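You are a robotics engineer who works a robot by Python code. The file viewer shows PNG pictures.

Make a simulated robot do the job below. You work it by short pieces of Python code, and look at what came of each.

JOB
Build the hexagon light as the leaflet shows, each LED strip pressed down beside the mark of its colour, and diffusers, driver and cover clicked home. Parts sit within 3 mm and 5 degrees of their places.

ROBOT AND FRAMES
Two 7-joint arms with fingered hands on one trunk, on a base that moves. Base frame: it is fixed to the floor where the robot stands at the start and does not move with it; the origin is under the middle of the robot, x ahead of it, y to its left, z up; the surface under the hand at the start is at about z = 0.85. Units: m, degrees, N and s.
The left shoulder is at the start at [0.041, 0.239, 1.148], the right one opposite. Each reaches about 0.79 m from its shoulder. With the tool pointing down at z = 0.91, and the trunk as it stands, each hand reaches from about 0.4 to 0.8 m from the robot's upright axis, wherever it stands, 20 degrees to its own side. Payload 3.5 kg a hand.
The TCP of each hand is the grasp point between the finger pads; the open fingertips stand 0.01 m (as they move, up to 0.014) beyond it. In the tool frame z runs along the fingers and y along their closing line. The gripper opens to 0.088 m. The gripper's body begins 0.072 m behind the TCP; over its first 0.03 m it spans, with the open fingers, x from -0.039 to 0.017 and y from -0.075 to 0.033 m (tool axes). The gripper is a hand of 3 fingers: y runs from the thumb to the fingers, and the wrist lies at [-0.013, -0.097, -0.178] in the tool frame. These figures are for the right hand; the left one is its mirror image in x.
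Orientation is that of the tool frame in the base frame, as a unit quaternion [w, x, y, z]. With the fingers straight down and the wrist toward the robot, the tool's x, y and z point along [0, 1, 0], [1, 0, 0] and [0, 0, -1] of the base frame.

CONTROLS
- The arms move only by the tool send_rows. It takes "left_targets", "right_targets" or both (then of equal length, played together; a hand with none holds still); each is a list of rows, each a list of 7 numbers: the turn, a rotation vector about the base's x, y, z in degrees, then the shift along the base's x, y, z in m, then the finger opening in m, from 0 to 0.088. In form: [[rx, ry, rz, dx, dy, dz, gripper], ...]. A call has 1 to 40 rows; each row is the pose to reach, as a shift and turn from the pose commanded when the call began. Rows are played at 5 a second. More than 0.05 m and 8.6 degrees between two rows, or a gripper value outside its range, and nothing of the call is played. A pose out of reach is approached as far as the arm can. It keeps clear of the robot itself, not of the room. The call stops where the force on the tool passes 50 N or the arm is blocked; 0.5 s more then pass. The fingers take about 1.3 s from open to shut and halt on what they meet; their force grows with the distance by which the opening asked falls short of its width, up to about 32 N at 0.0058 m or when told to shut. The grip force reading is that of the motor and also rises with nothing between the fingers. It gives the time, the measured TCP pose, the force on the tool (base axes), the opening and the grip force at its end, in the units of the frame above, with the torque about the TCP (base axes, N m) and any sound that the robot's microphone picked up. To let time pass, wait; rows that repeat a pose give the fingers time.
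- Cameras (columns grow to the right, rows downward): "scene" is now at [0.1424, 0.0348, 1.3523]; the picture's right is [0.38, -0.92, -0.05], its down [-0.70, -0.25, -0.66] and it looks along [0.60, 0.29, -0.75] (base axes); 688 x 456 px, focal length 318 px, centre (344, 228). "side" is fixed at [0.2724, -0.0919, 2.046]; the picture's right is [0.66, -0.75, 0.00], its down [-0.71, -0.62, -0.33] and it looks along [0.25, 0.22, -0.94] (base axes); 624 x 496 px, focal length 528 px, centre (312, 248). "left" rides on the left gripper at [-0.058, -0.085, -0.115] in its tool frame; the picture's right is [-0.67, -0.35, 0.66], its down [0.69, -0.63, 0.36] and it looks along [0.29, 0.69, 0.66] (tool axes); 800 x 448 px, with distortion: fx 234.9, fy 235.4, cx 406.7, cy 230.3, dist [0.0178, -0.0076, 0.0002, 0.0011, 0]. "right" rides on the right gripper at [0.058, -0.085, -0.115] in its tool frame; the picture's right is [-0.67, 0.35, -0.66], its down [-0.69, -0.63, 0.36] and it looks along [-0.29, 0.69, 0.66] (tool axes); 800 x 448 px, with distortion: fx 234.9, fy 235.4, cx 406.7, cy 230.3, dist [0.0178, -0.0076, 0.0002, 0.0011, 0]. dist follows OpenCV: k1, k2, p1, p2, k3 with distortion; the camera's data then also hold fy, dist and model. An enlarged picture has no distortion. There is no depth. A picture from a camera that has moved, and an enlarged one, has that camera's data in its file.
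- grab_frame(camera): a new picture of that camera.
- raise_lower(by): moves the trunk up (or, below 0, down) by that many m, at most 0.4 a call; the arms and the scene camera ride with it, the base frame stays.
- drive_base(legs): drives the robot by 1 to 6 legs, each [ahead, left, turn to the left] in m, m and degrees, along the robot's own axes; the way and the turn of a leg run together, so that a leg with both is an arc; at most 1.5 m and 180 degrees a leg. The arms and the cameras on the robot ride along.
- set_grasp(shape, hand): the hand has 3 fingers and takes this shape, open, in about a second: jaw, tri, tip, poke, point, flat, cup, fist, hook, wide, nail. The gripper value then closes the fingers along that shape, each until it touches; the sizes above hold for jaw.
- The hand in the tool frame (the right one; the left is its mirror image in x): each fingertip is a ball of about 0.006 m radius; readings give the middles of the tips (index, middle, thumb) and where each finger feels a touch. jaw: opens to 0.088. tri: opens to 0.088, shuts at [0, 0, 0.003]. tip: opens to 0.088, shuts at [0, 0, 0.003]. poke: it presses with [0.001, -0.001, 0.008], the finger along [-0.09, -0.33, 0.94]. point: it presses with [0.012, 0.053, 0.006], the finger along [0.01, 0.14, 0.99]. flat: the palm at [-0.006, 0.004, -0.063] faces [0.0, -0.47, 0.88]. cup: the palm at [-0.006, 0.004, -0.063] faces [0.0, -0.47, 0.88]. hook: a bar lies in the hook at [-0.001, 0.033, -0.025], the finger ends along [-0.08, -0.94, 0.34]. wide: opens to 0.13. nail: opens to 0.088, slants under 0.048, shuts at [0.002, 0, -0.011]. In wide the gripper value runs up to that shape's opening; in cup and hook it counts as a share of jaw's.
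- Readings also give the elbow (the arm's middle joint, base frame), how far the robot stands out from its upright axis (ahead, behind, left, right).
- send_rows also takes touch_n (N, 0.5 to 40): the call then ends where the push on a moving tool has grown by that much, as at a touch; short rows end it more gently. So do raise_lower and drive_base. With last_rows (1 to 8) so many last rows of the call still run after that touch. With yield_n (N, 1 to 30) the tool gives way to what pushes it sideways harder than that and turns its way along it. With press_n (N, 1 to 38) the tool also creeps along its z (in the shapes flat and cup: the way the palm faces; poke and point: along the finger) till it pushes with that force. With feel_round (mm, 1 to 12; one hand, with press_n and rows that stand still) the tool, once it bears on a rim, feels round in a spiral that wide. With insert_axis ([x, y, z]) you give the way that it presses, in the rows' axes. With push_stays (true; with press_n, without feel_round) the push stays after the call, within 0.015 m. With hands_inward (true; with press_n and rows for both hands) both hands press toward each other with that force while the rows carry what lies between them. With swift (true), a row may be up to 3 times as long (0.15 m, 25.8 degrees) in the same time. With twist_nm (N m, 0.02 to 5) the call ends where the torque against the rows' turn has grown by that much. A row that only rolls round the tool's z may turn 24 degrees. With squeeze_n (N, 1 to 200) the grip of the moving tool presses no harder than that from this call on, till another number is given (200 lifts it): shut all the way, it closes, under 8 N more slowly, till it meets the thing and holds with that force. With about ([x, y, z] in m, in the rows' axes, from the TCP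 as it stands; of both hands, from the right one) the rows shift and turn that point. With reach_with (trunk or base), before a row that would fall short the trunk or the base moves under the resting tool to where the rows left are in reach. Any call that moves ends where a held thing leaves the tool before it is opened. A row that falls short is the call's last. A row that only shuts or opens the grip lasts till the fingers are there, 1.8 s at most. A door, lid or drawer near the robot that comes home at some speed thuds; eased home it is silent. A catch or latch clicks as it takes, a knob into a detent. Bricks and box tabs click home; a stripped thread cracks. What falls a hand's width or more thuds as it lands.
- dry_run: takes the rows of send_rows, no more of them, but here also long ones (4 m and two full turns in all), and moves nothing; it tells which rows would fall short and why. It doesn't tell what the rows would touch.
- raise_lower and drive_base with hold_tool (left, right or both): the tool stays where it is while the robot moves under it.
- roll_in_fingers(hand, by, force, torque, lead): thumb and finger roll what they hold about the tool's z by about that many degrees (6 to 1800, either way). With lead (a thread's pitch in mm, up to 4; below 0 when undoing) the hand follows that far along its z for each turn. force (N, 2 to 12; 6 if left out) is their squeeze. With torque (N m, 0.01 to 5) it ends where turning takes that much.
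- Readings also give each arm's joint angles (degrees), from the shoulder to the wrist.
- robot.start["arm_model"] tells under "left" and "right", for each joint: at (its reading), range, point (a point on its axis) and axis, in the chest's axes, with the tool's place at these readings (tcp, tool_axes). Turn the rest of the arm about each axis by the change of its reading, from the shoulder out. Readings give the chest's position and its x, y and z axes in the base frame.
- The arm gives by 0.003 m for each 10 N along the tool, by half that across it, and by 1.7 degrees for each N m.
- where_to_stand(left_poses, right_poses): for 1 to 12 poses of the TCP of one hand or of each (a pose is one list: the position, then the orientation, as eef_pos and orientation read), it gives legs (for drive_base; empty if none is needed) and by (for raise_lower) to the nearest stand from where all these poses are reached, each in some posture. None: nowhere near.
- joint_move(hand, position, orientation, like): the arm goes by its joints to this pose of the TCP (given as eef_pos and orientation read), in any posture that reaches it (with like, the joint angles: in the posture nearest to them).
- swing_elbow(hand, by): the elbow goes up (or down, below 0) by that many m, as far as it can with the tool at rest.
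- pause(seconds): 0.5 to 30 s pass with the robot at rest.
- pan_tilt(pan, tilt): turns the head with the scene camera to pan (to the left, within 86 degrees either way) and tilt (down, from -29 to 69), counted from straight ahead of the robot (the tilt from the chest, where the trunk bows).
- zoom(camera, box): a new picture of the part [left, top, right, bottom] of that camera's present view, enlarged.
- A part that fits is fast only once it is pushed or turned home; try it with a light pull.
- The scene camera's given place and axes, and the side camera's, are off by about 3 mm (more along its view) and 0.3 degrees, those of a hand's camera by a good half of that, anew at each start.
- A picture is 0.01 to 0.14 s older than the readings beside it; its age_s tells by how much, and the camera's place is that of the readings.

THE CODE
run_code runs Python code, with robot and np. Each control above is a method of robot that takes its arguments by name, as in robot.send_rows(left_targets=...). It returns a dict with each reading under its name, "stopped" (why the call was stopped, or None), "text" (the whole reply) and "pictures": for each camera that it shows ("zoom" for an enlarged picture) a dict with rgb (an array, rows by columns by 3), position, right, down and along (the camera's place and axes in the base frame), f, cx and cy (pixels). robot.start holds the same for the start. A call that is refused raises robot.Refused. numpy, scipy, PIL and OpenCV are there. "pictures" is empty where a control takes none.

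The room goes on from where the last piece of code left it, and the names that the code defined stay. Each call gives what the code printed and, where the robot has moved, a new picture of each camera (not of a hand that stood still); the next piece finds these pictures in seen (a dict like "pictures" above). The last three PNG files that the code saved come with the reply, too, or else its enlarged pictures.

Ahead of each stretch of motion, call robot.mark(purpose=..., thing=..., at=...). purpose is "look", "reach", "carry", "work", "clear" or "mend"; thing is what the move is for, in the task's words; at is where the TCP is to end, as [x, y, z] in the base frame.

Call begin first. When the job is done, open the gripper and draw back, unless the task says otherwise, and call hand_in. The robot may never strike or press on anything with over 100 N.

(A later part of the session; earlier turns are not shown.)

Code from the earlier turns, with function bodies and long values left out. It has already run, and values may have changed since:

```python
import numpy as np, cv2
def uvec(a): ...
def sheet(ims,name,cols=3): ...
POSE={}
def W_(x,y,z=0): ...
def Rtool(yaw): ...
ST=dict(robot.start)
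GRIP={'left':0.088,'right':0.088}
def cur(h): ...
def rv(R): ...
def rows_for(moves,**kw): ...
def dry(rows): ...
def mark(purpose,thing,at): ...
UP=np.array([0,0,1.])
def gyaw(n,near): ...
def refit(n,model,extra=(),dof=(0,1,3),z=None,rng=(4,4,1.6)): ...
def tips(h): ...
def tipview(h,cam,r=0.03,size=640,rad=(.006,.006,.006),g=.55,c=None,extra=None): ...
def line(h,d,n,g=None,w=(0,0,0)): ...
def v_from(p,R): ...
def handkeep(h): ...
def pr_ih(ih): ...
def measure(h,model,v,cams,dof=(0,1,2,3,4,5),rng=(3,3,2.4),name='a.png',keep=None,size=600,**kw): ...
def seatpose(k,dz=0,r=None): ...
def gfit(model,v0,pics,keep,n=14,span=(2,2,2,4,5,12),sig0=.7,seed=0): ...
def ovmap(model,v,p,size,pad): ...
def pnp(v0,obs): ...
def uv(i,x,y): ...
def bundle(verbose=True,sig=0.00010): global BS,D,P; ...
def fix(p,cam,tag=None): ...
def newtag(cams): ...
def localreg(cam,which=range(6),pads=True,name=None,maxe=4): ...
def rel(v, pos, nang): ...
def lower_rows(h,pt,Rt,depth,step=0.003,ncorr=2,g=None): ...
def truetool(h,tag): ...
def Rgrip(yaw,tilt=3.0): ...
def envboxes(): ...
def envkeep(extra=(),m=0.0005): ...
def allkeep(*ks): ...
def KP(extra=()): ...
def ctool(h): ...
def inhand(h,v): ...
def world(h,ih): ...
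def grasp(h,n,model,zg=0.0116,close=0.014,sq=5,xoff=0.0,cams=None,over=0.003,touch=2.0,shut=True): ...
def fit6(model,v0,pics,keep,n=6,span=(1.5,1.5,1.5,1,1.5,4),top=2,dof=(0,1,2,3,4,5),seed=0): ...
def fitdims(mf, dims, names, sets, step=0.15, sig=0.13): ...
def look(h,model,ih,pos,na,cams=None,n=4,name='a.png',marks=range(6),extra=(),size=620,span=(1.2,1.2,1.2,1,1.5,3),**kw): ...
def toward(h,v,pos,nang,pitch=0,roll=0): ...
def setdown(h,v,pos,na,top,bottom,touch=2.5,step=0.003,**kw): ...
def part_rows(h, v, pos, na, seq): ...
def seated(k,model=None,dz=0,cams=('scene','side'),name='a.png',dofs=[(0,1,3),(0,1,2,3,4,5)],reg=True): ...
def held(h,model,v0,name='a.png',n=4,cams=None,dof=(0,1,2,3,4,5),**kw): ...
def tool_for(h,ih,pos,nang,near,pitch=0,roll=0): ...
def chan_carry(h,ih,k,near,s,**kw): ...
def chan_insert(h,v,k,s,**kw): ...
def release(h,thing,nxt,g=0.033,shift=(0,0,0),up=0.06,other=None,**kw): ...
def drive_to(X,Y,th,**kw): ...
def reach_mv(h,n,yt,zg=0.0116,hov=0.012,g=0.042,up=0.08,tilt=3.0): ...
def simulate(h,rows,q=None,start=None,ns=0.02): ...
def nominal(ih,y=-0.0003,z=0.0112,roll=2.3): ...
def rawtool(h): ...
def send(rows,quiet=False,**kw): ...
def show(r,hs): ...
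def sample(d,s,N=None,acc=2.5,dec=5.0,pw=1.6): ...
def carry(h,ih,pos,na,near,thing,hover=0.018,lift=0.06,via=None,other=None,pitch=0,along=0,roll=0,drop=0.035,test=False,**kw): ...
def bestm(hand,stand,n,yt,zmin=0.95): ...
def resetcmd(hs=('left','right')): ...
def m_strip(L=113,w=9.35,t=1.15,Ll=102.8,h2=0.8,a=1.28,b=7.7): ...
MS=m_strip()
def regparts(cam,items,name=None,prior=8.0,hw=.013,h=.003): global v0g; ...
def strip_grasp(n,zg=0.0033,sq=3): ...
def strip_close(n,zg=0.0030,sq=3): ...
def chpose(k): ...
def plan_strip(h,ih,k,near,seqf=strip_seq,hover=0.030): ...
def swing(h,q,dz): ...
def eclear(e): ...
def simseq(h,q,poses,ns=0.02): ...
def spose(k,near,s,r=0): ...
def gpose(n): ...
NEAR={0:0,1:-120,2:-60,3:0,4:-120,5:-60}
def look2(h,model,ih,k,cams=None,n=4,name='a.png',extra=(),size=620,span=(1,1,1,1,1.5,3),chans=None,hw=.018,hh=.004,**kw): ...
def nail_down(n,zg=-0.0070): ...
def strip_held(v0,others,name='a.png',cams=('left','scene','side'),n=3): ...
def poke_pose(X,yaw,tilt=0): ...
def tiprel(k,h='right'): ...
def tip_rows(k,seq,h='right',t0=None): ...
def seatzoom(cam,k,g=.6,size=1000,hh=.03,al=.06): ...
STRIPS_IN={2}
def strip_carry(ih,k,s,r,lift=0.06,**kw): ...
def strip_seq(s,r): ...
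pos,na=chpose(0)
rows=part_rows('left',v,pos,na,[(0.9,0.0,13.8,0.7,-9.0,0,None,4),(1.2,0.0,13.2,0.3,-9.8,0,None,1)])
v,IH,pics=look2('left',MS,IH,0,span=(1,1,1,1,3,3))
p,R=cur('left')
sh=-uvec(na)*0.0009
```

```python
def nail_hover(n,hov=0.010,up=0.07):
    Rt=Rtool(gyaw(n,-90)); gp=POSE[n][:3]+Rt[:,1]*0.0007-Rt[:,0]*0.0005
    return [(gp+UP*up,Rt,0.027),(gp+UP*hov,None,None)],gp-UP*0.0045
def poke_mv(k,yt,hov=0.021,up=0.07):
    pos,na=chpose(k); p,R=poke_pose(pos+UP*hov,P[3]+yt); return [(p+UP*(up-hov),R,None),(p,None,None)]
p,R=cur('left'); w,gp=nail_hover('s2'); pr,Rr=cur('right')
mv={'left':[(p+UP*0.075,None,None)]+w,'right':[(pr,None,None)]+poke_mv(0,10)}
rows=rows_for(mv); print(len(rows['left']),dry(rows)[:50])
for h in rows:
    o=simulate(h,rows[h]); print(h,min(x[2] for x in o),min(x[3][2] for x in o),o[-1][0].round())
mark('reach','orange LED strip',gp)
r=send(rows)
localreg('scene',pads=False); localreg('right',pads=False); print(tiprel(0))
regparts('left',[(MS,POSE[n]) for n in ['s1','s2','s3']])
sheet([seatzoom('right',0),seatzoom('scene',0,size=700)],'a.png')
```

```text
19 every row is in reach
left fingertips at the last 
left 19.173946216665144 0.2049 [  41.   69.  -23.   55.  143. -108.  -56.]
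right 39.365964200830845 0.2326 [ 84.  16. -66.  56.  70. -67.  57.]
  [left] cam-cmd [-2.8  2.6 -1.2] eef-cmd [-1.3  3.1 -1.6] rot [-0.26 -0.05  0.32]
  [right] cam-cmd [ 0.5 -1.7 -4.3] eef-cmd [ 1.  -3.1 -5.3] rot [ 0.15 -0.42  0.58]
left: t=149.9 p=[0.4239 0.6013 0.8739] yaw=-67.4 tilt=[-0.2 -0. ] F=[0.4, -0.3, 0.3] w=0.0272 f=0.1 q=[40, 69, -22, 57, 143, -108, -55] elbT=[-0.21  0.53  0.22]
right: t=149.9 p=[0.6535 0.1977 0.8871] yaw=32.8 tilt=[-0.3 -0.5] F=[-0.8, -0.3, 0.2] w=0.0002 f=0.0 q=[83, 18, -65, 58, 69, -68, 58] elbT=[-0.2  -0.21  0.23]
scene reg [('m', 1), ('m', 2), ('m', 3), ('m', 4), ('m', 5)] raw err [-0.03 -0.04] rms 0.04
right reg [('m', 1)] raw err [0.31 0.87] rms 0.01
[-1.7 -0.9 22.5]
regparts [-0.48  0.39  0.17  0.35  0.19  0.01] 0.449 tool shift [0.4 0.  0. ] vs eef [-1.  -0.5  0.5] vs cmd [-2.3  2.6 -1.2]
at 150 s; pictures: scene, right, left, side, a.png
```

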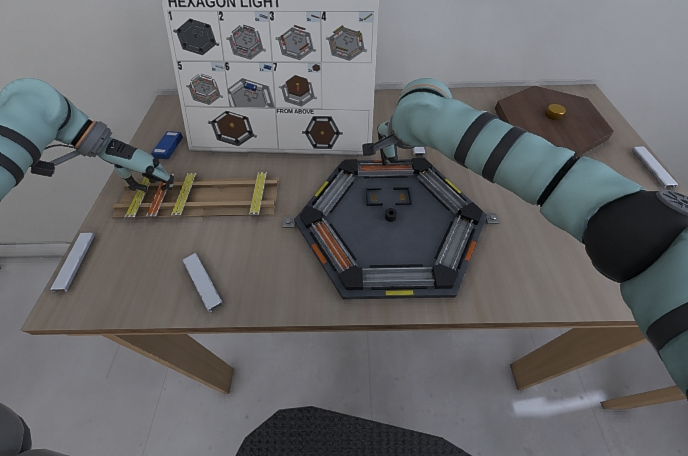

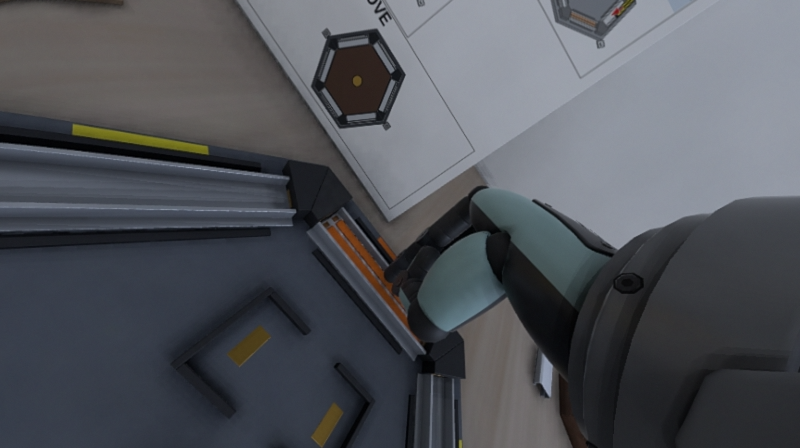

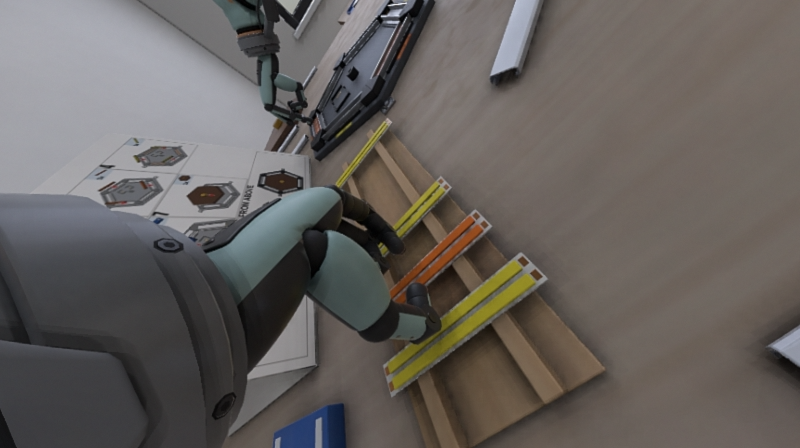

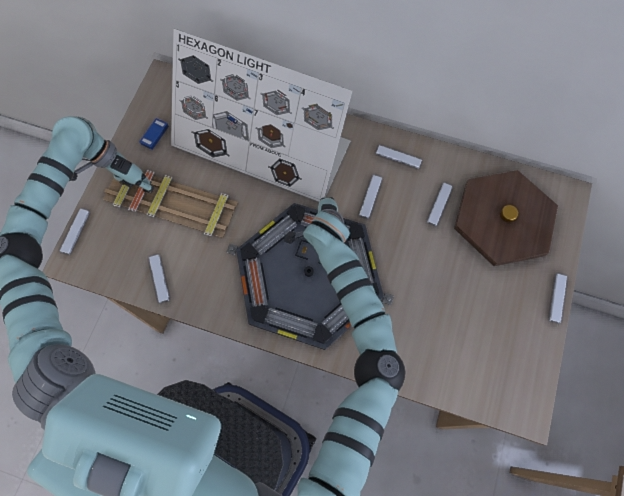

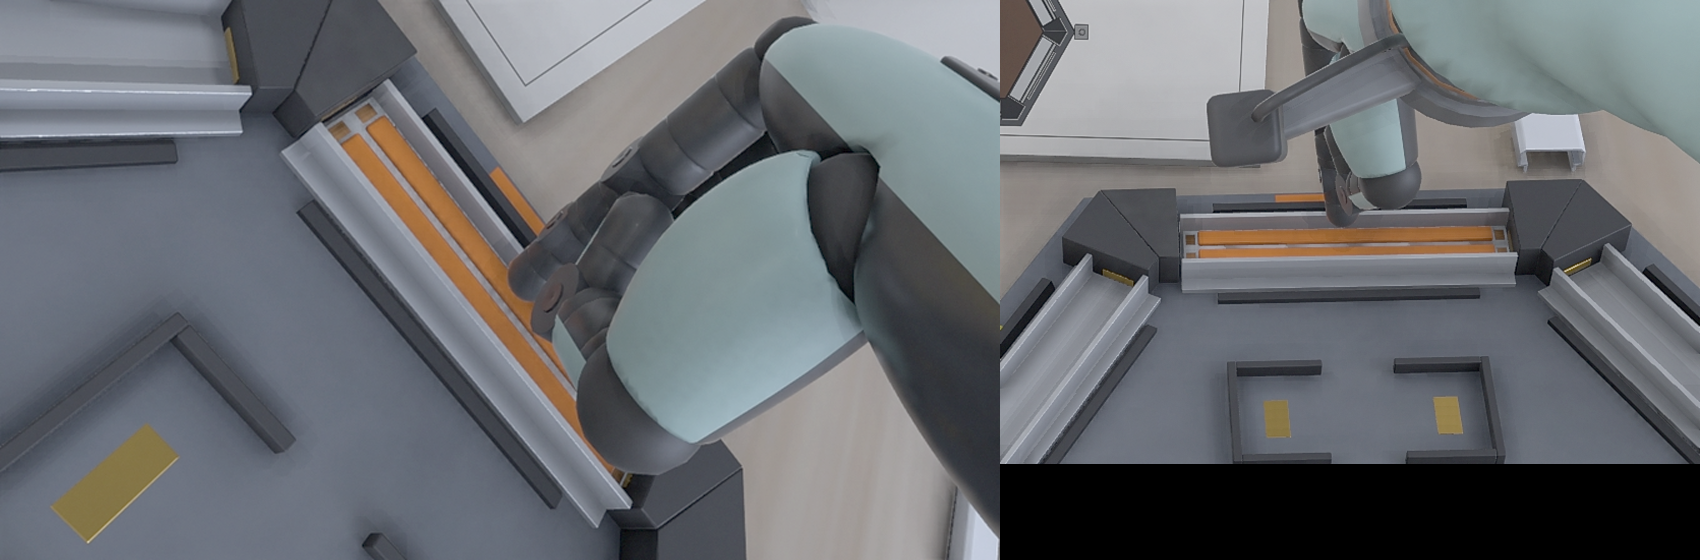

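```python
def press_strip(k,out=0.0,f=8):
    pos,na=chpose(k); mark('work',('orange' if k%2==0 else 'yellow')+' LED strip',pos+UP*0.012)
    rows=tip_rows(k,[(0,out,18,1),(0,out,14,1),(0,out,7.5,4)])
    r=send({'right':rows},touch_n=f); localreg('right',pads=False); print('HEARD',r.get('heard'),tiprel(k)); return r
r=press_strip(0,out=-0.8)
def nail_down(n,zg=-0.0045,xo=0.0):
    h='left'; p,R=ctool(h); v=POSE[n]; Rt=Rtool(gyaw(n,-90)); tgt_=v[:3]+UP*zg+Rt[:,1]*0.0007-Rt[:,0]*xo; d=tgt_-p; w=rv(Rt@R.T); print('delta',(d*1000).round(1),w.round(2)); g=GRIP[h]
    fr=[.2,.5,.78,.94,1]; rows=[np.r_[w*min(1,f*2),d[:2]*min(1,f*2),d[2]*f,g] for f in fr]
    mark('reach',('orange' if n in('s2','s4','s5') else 'yellow')+' LED strip',tgt_)
    return send({h:np.array(rows)},touch_n=3)
if r.get('heard'):
    r=nail_down('s2',xo=0.0005)
    regparts('left',[(MS,POSE[n]) for n in ['s1','s2','s3']]); print(pr_ih(inhand('left',POSE['s2'])))
```

```text
[right] cam-cmd [ 0.9 -1.6 -1.1] eef-cmd [ 2.2 -2.4 -1.1] rot [ 0.24 -0.39  0.66]
right: t=151.9 p=[0.6554 0.1969 0.8763] yaw=32.9 tilt=[-0.2 -0.4] F=[0.3, 0.4, 1.4] w=0.0002 f=0.1 q=[82, 17, -65, 57, 68, -67, 57] elbT=[-0.21 -0.2   0.22]
  stopped: stopped in row 6 (right hand): the force on the tool changed by as much as was asked; the commanded pose now l {'right_touch': [[0.0043, 0.0025, 0.0092], None, None], 'heard': 'snap'}
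right reg [('m', 1)] raw err [ 0.44 -0.08] rms 0.02
HEARD snap [-0.4 -0.  11.1]
delta [  1.9  -2.6 -13.4] [ 0.29 -0.05  0.1 ]
  [left] cam-cmd [-0.5 -0.5 -1. ] eef-cmd [ 0.5 -1.4 -2.2] rot [-0.54  0.01  0.1 ]
left: t=154.2 p=[0.4276 0.5942 0.86  ] yaw=-67.4 tilt=[-0.2 -0.2] F=[0.6, -0.2, 0.0] w=0.0272 f=0.0 q=[40, 68, -22, 57, 141, -107, -56] elbT=[-0.21  0.53  0.21]
regparts [ 0.5   0.26 -0.9  -0.03  0.35 -0.12] 0.449 tool shift [-0.9  0.8  0. ] vs eef [-1.9  1.7  1.2] vs cmd [-1.4  0.3 -1. ]
in hand: [ 0.64 -3.21 -4.1 ] mm, turn [ 0.15  0.18 -0.14]
at 154 s; pictures: scene, right, left, side, 1493_zoom.png, 1494_zoom.png, 1495_zoom.png
```

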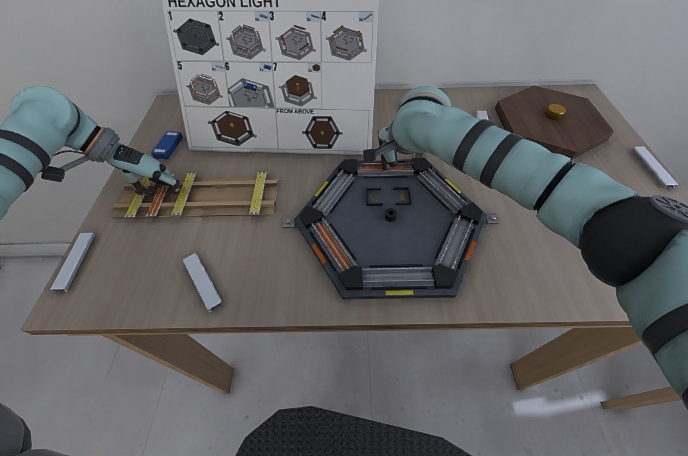

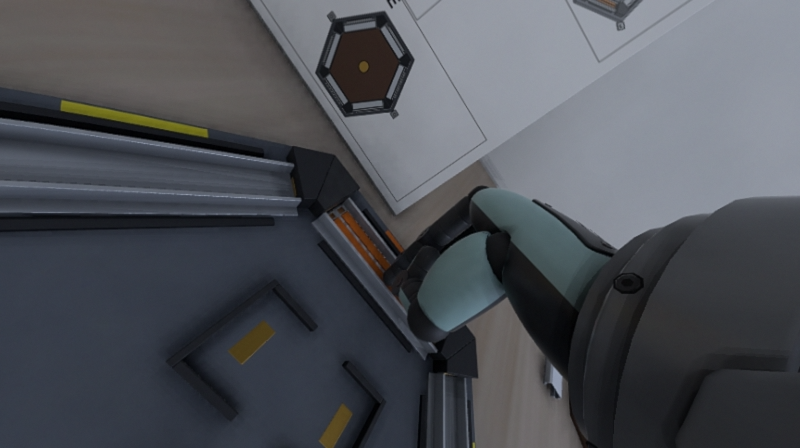

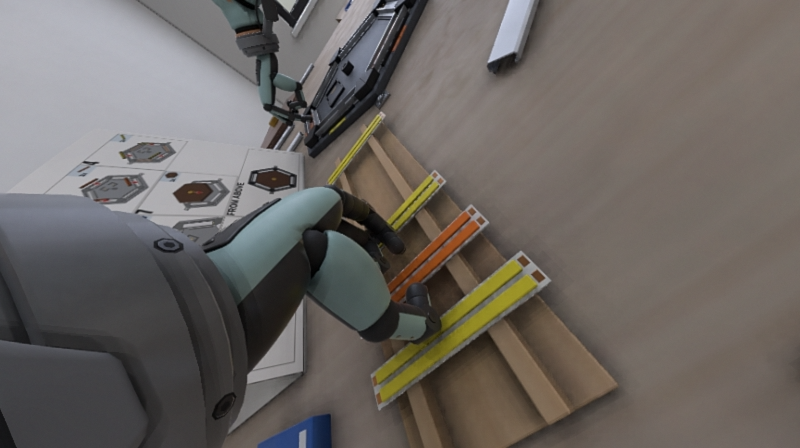

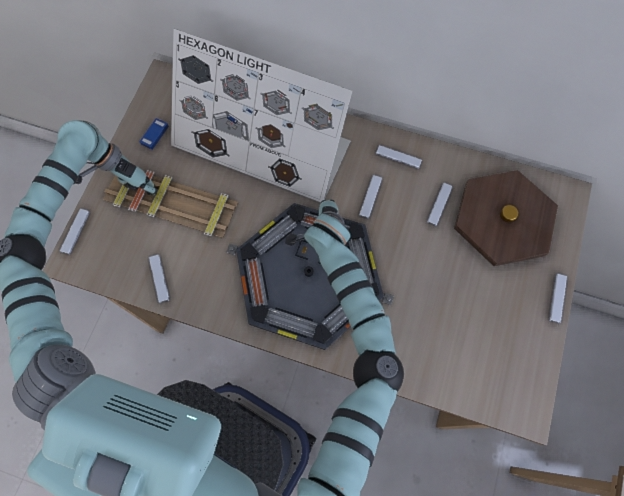

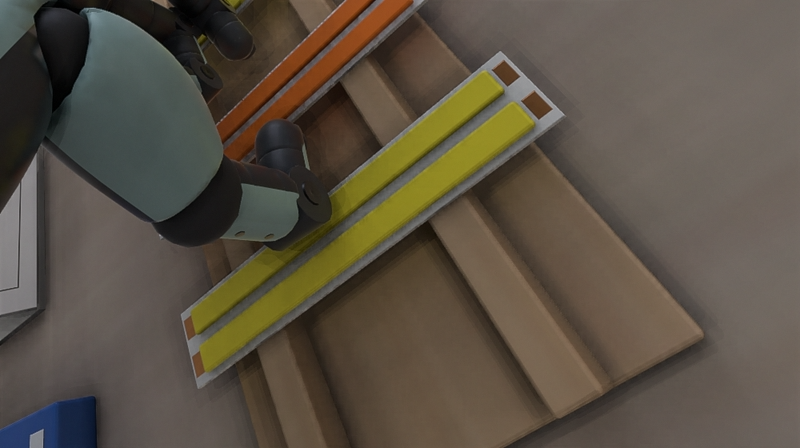

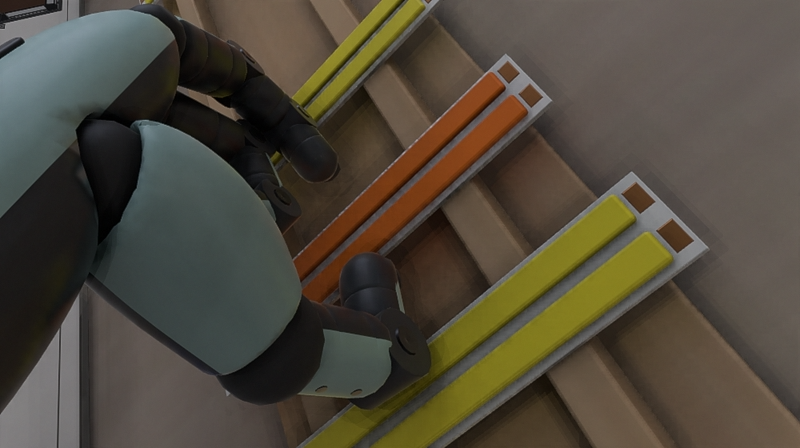

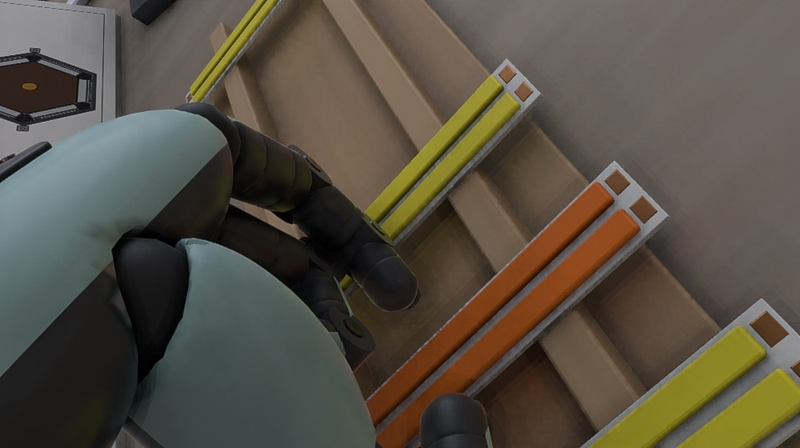

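```python
STRIPS_IN.add(0)
def nail_close(n,others):
    ih=inhand('left',POSE[n]); p,R=ctool('left'); sh=R[:,1]*np.clip(ih[0][1]+0.0016,-0.002,0.002)+R[:,2]*np.clip(ih[0][2]+0.0043,-0.002,0.002)*(abs(ih[0][2]+0.0043)>0.0005); print('shift',(sh*1000).round(1))
    r=send({'left':np.array([np.r_[0,0,0,sh,GRIP['left']],np.r_[0,0,0,sh,0.0]])},squeeze_n=5); print(ST['left_fingertips'])
    return strip_held(POSE[n].copy(),others)
IH=nail_close('s2',['s1','s3'])
def strip_seq(s,w):
    return [(0.3*s,0,22.0,-1.3*s*w,-9*s,0,None,2),(0.6*s,0,18.6,-1.2*s*w,-9*s,0,None,1),(1.0*s,0,15.0,1.0*s*w,-9.3*s,0,None,4),(1.2*s,0,12.9,0.3*s*w,-9.5*s,0,None,2)]
plan_strip('left',IH,4,NEAR[4],seqf=strip_seq)
```

```text
shift [-0.6  1.5 -0. ]
  [left] cam-cmd [-2.   0.6  0.4] eef-cmd [ 0.4 -0.8 -1.8] rot [-0.49  0.02  0.16]
left: t=155.9 p=[0.4269 0.5963 0.8604] yaw=-67.4 tilt=[-0.2 -0.2] F=[-0.4, -0.7, 0.5] w=0.0126 f=5.0 q=[40, 68, -22, 56, 142, -107, -57] elbT=[-0.21  0.53  0.21]
  stopped:  {'left_touch': [[0.0014, 0.0072, -0.0066], None, [0.0008, -0.0107, -0.0054]], 'right_touch': [[0.0039, 0.003, 0.0089], None, None]}
[[-0.0032, 0.0111, -0.0097], [0.0071, -0.0027, -0.0445], [-0.0018, -0.0149, -0.0109]]
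regparts [ 0.42  0.21  0.78  0.15  0.48 -0.31] 0.442 tool shift [-0.1 -0.3 -1. ] vs eef [-2.6  1.1  1.1] vs cmd [-2.1  0.4 -0.7]
0.465 moved [-0.5223  0.1614  0.3842 -0.1864 -0.1831 -0.5152] in hand: [ 0.86 -1.62 -4.21] mm, turn [-0.39  0.41  0.09]
(-1, -1, 22, 32, np.float64(0.0), np.float64(0.191), [-0.13, 0.2], [76.0, 9.0, -50.0, 53.0, 121.0, -97.0, -25.0], 'left hand wo')
(-1, 1, 22, 32, np.float64(0.0), np.float64(0.191), [-0.13, 0.2], [76.0, 9.0, -50.0, 53.0, 121.0, -97.0, -25.0], 'left hand wo')
(1, -1, 24, 39, np.float64(0.0), np.float64(0.157), [-0.13, 0.25], [67.0, 16.0, -50.0, 78.0, 100.0, -83.0, -26.0], 'left hand wo')
(1, 1, 24, 39, np.float64(0.0), np.float64(0.157), [-0.13, 0.25], [67.0, 16.0, -50.0, 78.0, 100.0, -83.0, -26.0], 'left hand wo')
at 156 s; pictures: scene, left, side, a.png
```

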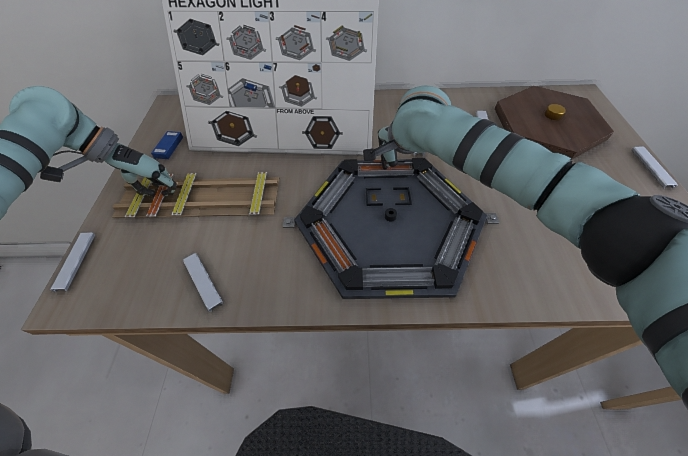

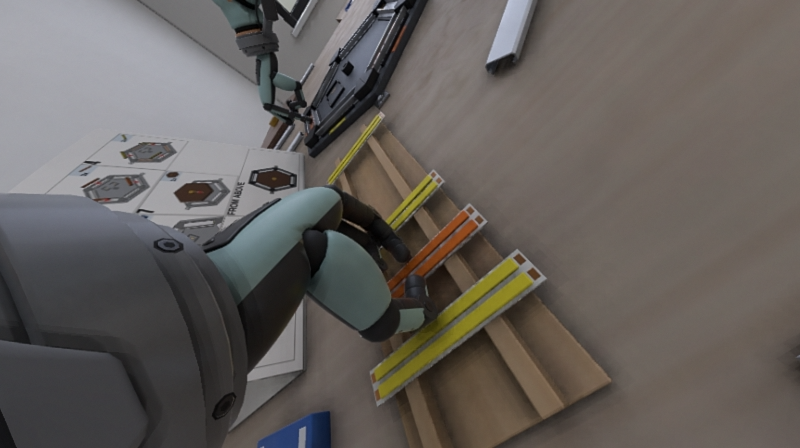

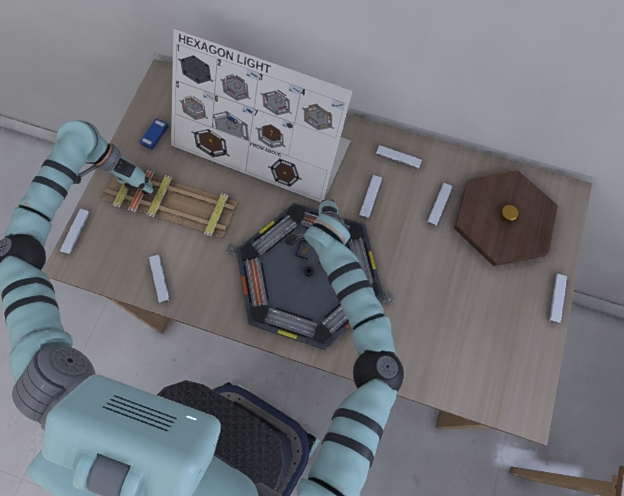

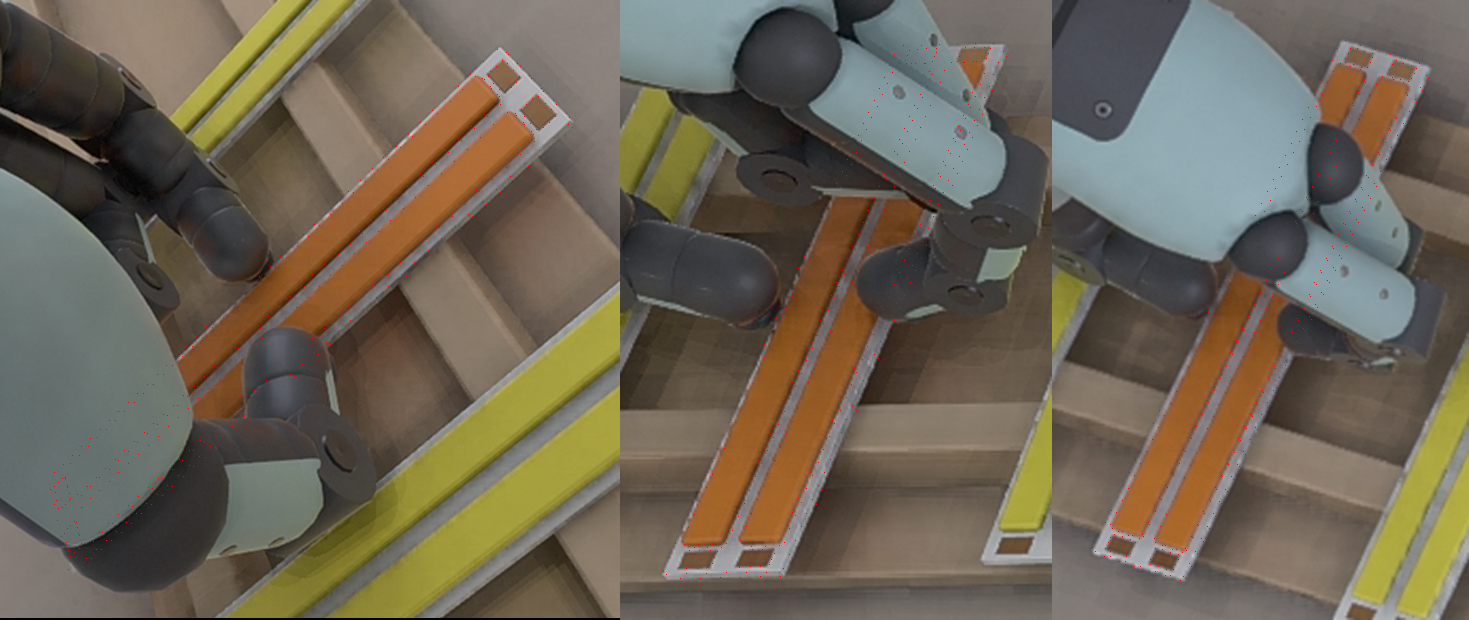

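```python
def strip_carry(ih,k,s,w,lift=0.06,**kw):
    pos,na=chpose(k); a=strip_seq(s,w)[0]
    o=carry('left',ih,pos,na,NEAR[k],kw.pop('thing',('orange' if k%2==0 else 'yellow')+' LED strip'),hover=0.027,pitch=a[4],roll=0,along=a[0]/1000,lift=lift,**kw)
    if kw.get('test'): return o
    return look2('left',MS,ih,k,span=(1,1,1,1,3,3))
pr,Rr=cur('right')
oth={'right':[(pr+UP*0.075,None,None),(W_(0.06,-0.2,0.11),Rtool(P[3]+15),None),(W_(-0.02,-0.28,0.10),Rtool(P[3]+20),None)]}
rows=strip_carry(IH,4,1,1,other=oth,test=True); t=dry(rows); print(len(rows['left']),t[:400])
if 'every row is in reach' in t:
    v,IH,pics=strip_carry(IH,4,1,1,other=oth); print(ST['left_touch'],ST['left_width'])
```

```text
20 every row is in reach
left fingertips at the last pose, as now bent (base frame): [[0.519, 0.014, 0.895], [0.525, 0.027, 0.931], [0.522, 0.039, 0.896]]
right fingertips at the last pose, as now bent (base frame): [[0.628, -0.115, 0.947], [0.632, -0.124, 0.99], [0.624, -0.114, 0.984]]
  [left] cam-cmd [-1.1 -0.5  0.5] eef-cmd [ 0.2 -0.8 -1. ] rot [-0.33 -0.14  0.48]
  [right] cam-cmd [ 0.6 -2.4 -0.2] eef-cmd [ 1.5 -3.4 -1.1] rot [ 0.32 -0.38  0.07]
left: t=161.1 p=[0.5251 0.0237 0.8855] yaw=-96.1 tilt=[-0.1 -8.8] F=[-0.2, 0.2, -0.3] w=0.0123 f=4.6 q=[69, 17, -50, 78, 101, -84, -23] elbT=[-0.13  0.25  0.17]
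right: t=161.1 p=[ 0.6292 -0.1165  0.951 ] yaw=42.4 tilt=[-0.1  0. ] F=[-0.8, 0.2, 0.2] w=0.0002 f=0.2 q=[61, 71, -48, 100, 96, -66, 28] elbT=[-0.37 -0.43  0.27]
  stopped:  {'left_touch': [[0.0016, 0.0079, -0.0047], None, [0.0008, -0.0116, -0.0052]]}
scene reg [('m', 2), ('m', 3)] raw err [-0.02 -0.02] rms 0.04
left no marks
regparts [ 0.88  0.43 -0.53 -0.09  0.81  0.39] 0.424 tool shift [-0.5  1.2 -0.8] vs eef [-1.7  1.5  0.7] vs cmd [-1.6  0.8 -0.3]
score 0.479 rel [ -1.1   -0.01  26.7    0.63 -13.04  -1.  ] in hand: [ 1.65 -1.15 -3.35] mm, turn [ 0.27  4.28 -0.24]
[[0.0016, 0.0079, -0.0047], None, [0.0008, -0.0116, -0.0052]] 0.0123
at 161 s; pictures: scene, right, left, side, a.png
```

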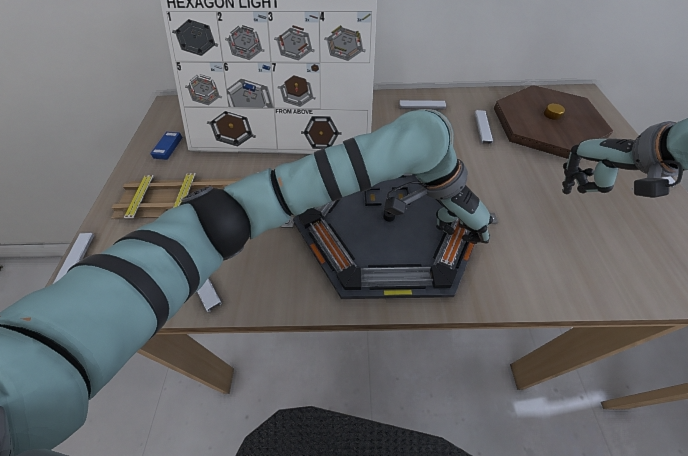

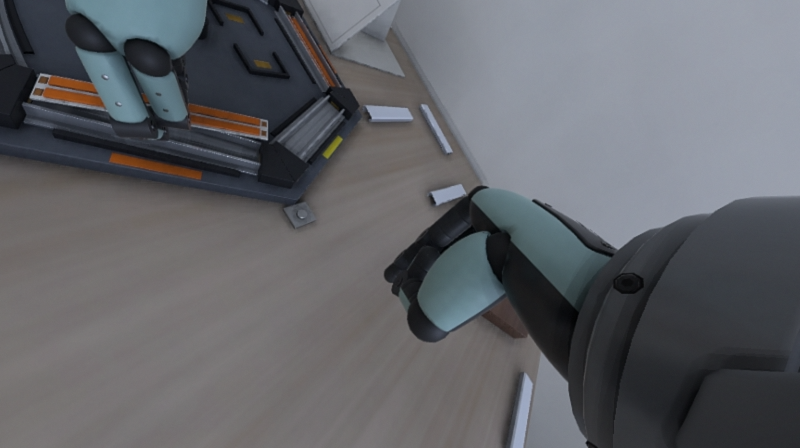

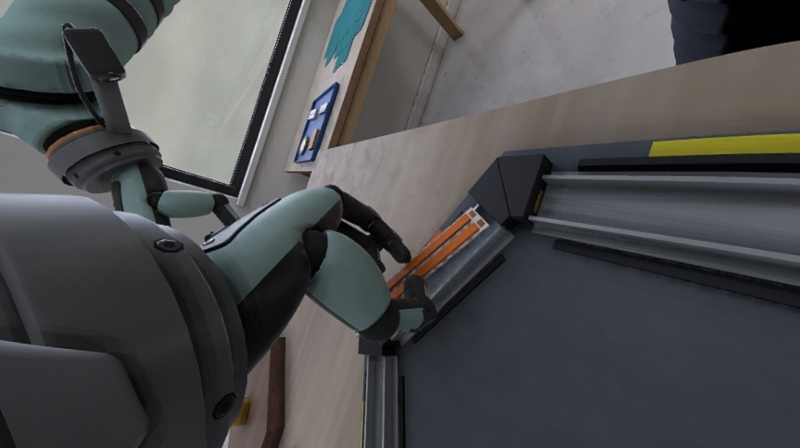

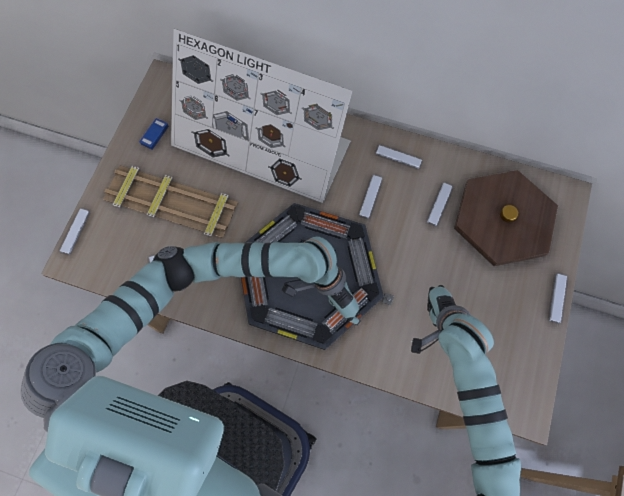

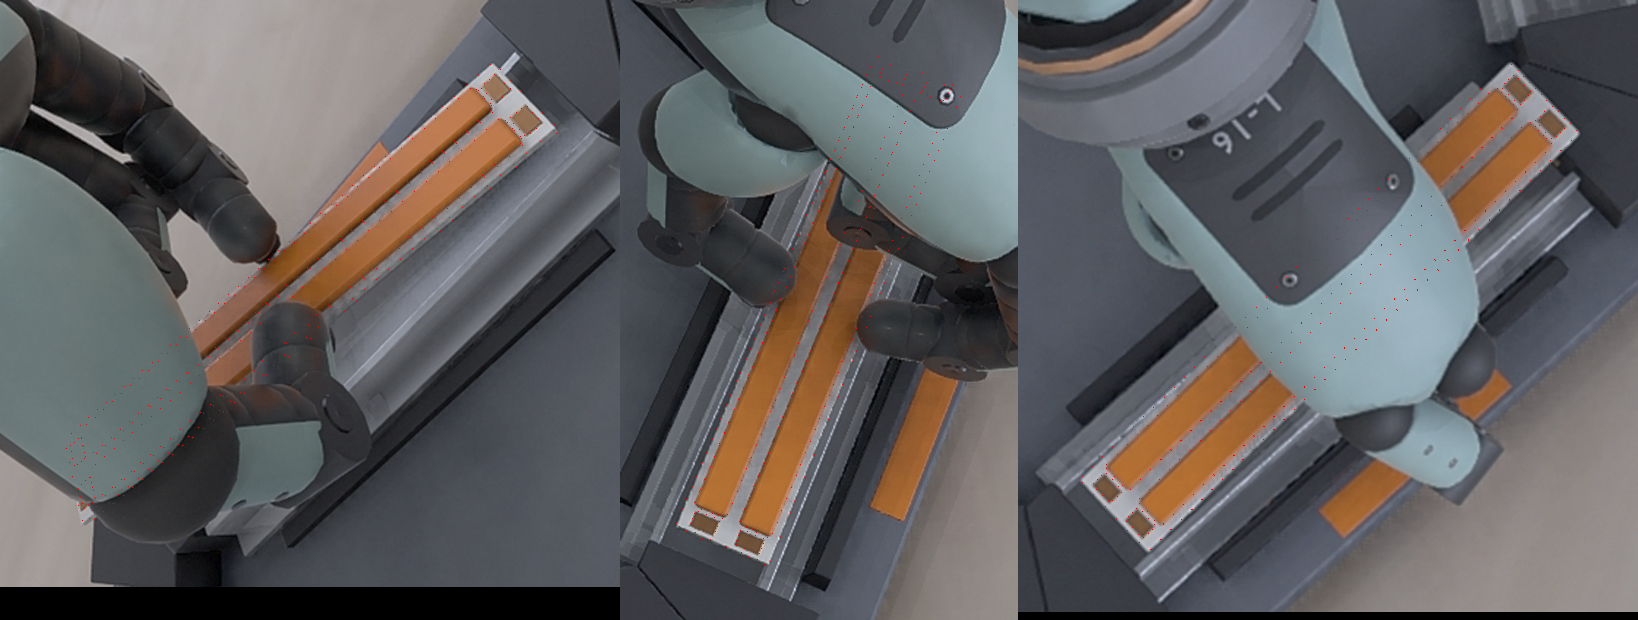

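```python
def strip_in(k,v,s,w):
    global IH
    pos,na=chpose(k); rows=part_rows('left',v,pos,na,strip_seq(s,w)); t=dry({'left':rows}); assert 'every row is in reach' in t,t
    mark('carry',('orange' if k%2==0 else 'yellow')+' LED strip',pos+UP*0.009)
    r=send({'left':rows}); v,IH,pics=look2('left',MS,IH,k,span=(1,1,1,1,3,3)); r_=rel(v,pos,na)
    print('low end: up',round(r_[2]+s*56.5*np.sin(np.radians(r_[4])),2),'out',round(r_[1]+s*56.5*np.sin(np.radians(r_[3])),2)); return v
v=strip_in(4,v,1,1)
```

```text
[left] cam-cmd [-0.3 -0.2 -0.1] eef-cmd [ 0.1 -0.  -1.4] rot [-0.17  0.28  0.4 ]
left: t=163.2 p=[0.5225 0.0247 0.8714] yaw=-96.7 tilt=[-0.9 -4.8] F=[-0.7, -1.2, -0.1] w=0.0123 f=4.6 q=[69, 15, -50, 74, 105, -85, -26] elbT=[-0.13  0.24  0.16]
  stopped:  {'left_touch': [[0.0005, 0.0084, -0.005], None, [0.0011, -0.0112, -0.0055]]}
scene reg [('m', 2), ('m', 3)] raw err [-0.01 -0.05] rms 0.03
left no marks
regparts [ 0.99 -0.02 -0.71 -0.13  0.77  0.45] 0.466 tool shift [-0.9  1.2 -0.6] vs eef [-1.4  1.   0.7] vs cmd [-1.3  1.  -0.7]
score 0.45 rel [ 0.83 -0.73 12.4   0.22 -7.79 -1.27] in hand: [ 1.72 -1.62 -3.3 ] mm, turn [ 1.46  2.96 -0.3 ]
low end: up 4.74 out -0.51
at 163 s; pictures: scene, left, side, a.png
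```

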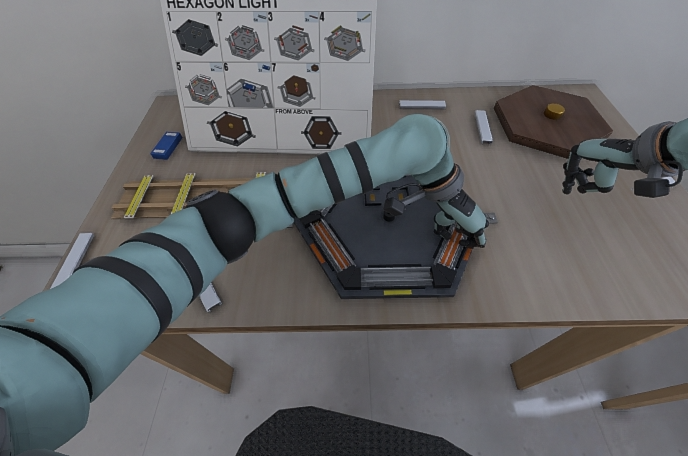

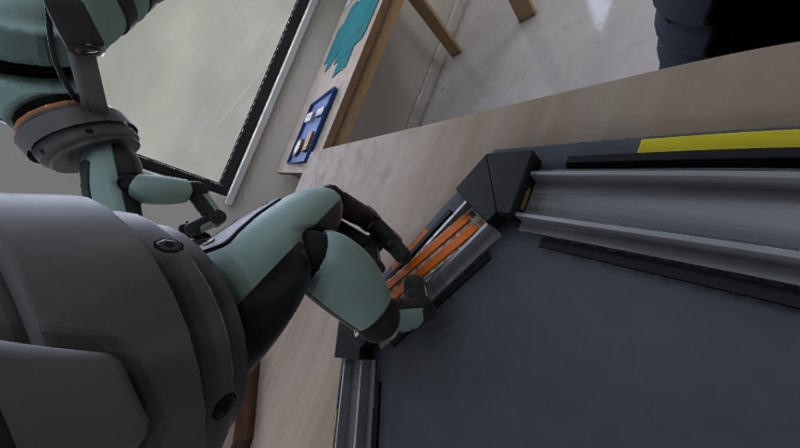

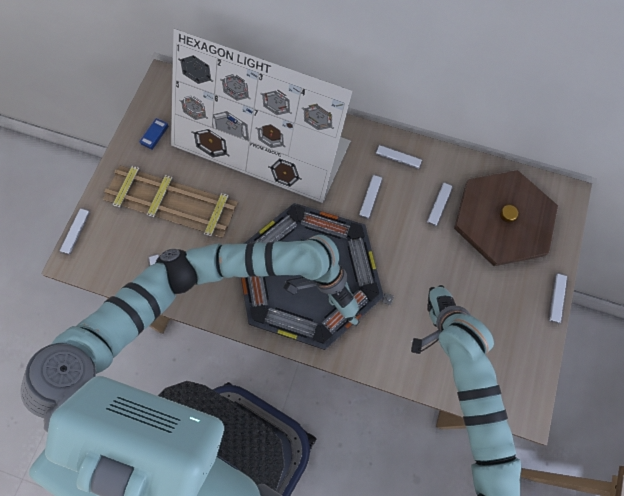

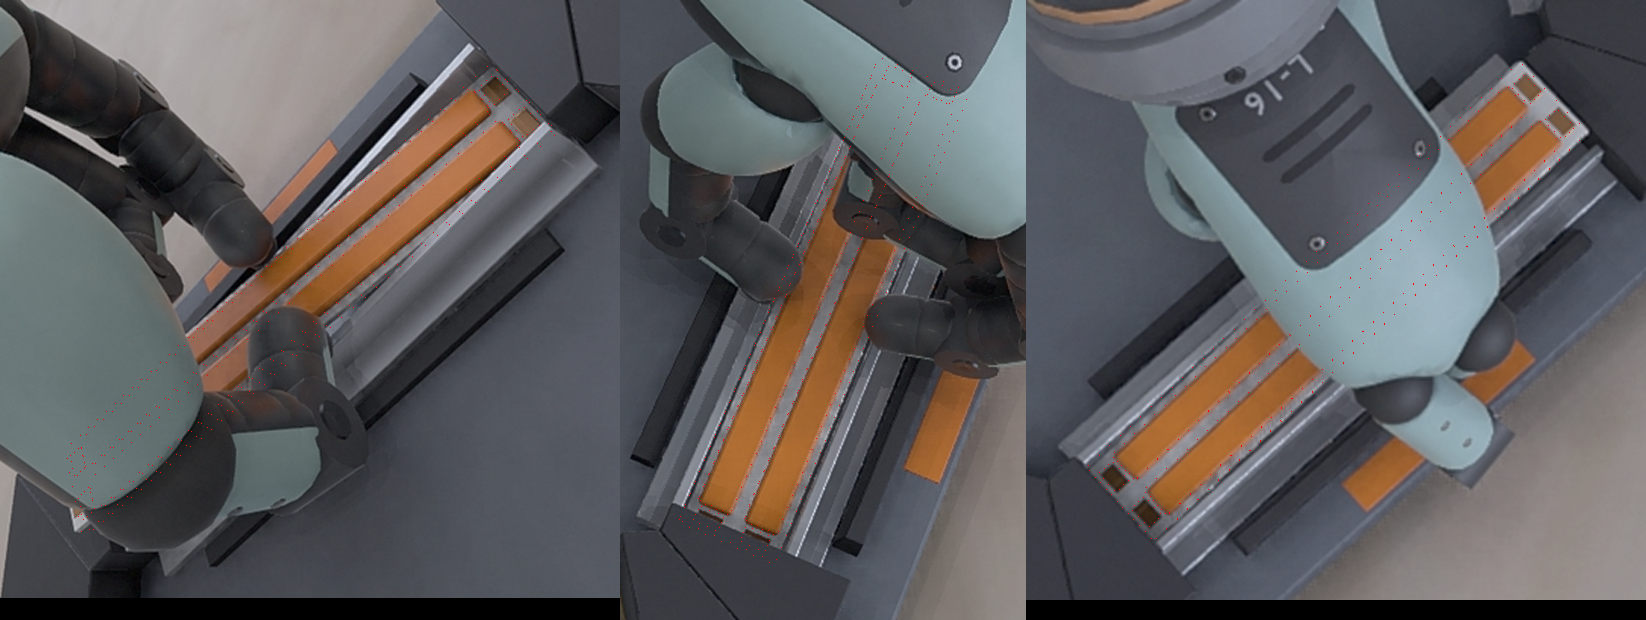

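```python
def strip_drop(k,v):
    pos,na=chpose(k); r_=rel(v,pos,na); p,R=cur('left'); mark('clear',('orange' if k%2==0 else 'yellow')+' LED strip',p+UP*0.001)
    sh=-uvec(na)*np.clip(r_[1]*0.8,-1,1)/1000
    r=send({'left':np.array([np.r_[0,0,0,sh,0.0],np.r_[0,0,0,sh+UP*0.0003,0.027]][(0 if abs(r_[1])>0.7 else 1):])})
    v_,pics=seated(k,MS,dz=0.0035,cams=('left','scene','side'),dofs=[(0,1,2,3,4,5)]); return v_
v_=strip_drop(4,v)
plan=[]
```

```text
[left] cam-cmd [-1.1 -0.7  0.6] eef-cmd [-1.4 -0.7 -0.1] rot [-0.19  0.2   0.43]
left: t=164.6 p=[0.5209 0.0234 0.873 ] yaw=-96.7 tilt=[-0.9 -4.8] F=[0.0, -0.4, 0.0] w=0.0274 f=0.2 q=[69, 15, -50, 74, 105, -85, -26] elbT=[-0.13  0.24  0.16]
scene reg [('m', 2), ('m', 3)] raw err [0.09 0.03] rms 0.03
seat 4 0.447 [-0.34 -0.15  0.71  0.51  0.11  1.68]
at 165 s; pictures: scene, left, side
```

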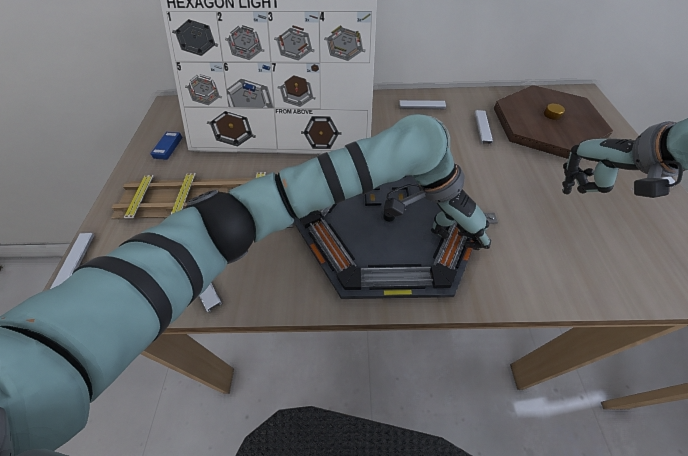

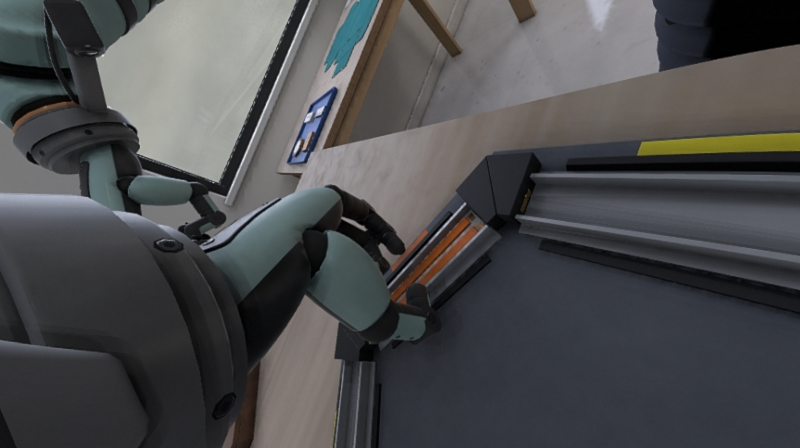

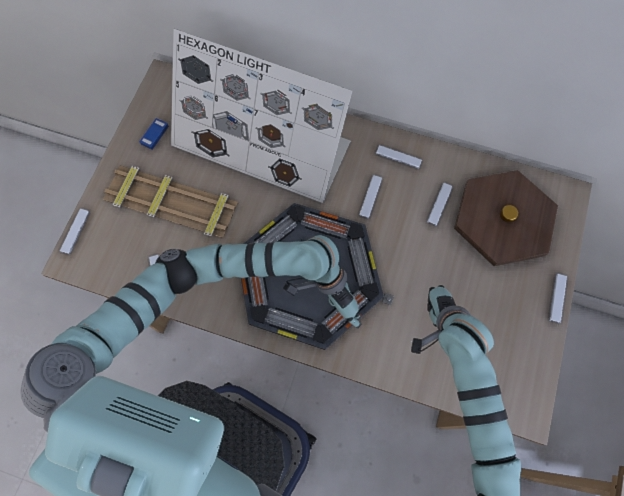

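```python
def swap(n,k,yt,run=True,mid=None):
    p,R=cur('left'); w,gp=nail_hover(n); pr,Rr=cur('right')
    mv={'left':[(p+UP*0.075,None,None)]+(mid or [])+w,'right':[(pr,None,None)]+poke_mv(k,yt)}
    rows=rows_for(mv); t=dry(rows); print(len(rows['left']),t[:200 if 'every row is in' not in t else 22])
    for h in rows:
        o=simulate(h,rows[h]); print(h,round(min(x[2] for x in o)),round(min(x[3][2] for x in o),3),o[-1][0].round())
    if not run or 'every row is in reach' not in t: return
    mark('reach','yellow LED strip',gp); r=send(rows)
    localreg('scene',pads=False); localreg('right',pads=False); print(tiprel(k))
    regparts('left',[(MS,POSE[m]) for m in RACK])
    sheet([seatzoom('right',k),seatzoom('scene',k,size=700)],'a.png')
RACK=['s1','s3','s6']
for yt in(0,20,40): swap('s3',4,yt,run=False)
```

```text
19 every row is in reach

left 23 0.169 [  40.   66.  -22.   64.  139. -104.  -50.]
right 24 0.211 [ 65.  50. -63. 119.  66. -93.  98.]
19 every row is in reach

left 23 0.169 [  40.   66.  -22.   64.  139. -104.  -50.]
right 26 0.207 [ 61.  54. -58. 117.  69. -77.  66.]
19 every row is in reach

left 23 0.169 [  40.   66.  -22.   64.  139. -104.  -50.]
right 31 0.206 [ 60.  54. -55. 112.  82. -67.  33.]
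at 165 s; pictures: scene, side
```

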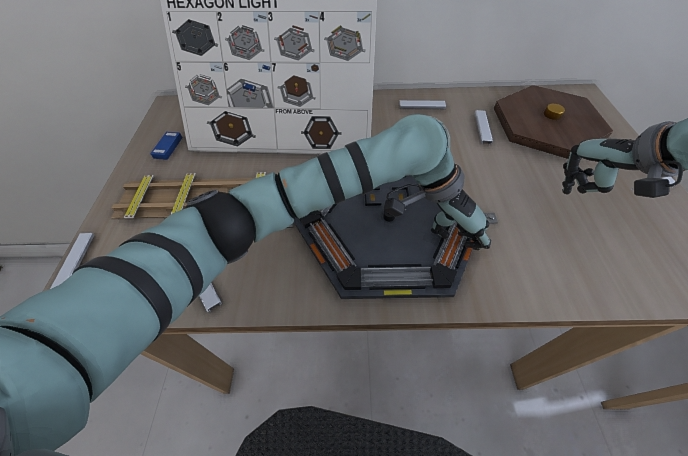

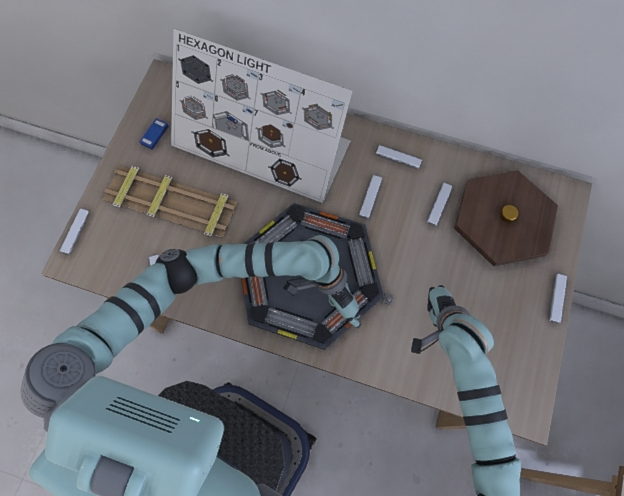

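```python
swap('s3',4,25)
```

```text
19 every row is in reach

left 23 0.169 [  40.   66.  -22.   64.  139. -104.  -50.]
right 27 0.206 [ 61.  54. -57. 116.  71. -74.  58.]
  [left] cam-cmd [-2.1 -0.1 -0.5] eef-cmd [-2.4 -0.7 -2.3] rot [-0.4   0.12  0.19]
  [right] cam-cmd [-0.6 -2.   0.3] eef-cmd [ 1.  -4.1 -3.4] rot [ 0.36 -0.04  0.18]
left: t=169.3 p=[0.4437 0.5545 0.8731] yaw=-67.6 tilt=[-0.1 -0.2] F=[-0.7, -0.3, -0.3] w=0.0277 f=0.0 q=[40, 68, -24, 66, 140, -102, -51] elbT=[-0.21  0.53  0.21]
right: t=169.3 p=[0.5239 0.0245 0.8843] yaw=47.8 tilt=[0.1 0.3] F=[0.1, -0.4, 0.0] w=0.0002 f=0.0 q=[61, 55, -58, 116, 72, -73, 58] elbT=[-0.32 -0.39  0.21]
scene reg [('m', 1), ('m', 2), ('m', 3), ('m', 4), ('m', 5)] raw err [ 0.03 -0.03] rms 0.05
right reg [('m', 3), ('m', 4)] raw err [0.29 0.98] rms 0.03
[ 1.7 -1.  20.8]
regparts [ 0.59  0.22 -0.15 -0.76  0.34  0.79] 0.437 tool shift [-0.4  0.8 -0.6] vs eef [-0.1  1.4  1.2] vs cmd [-2.5  0.7 -1. ]
at 169 s; pictures: scene, right, left, side, a.png
```

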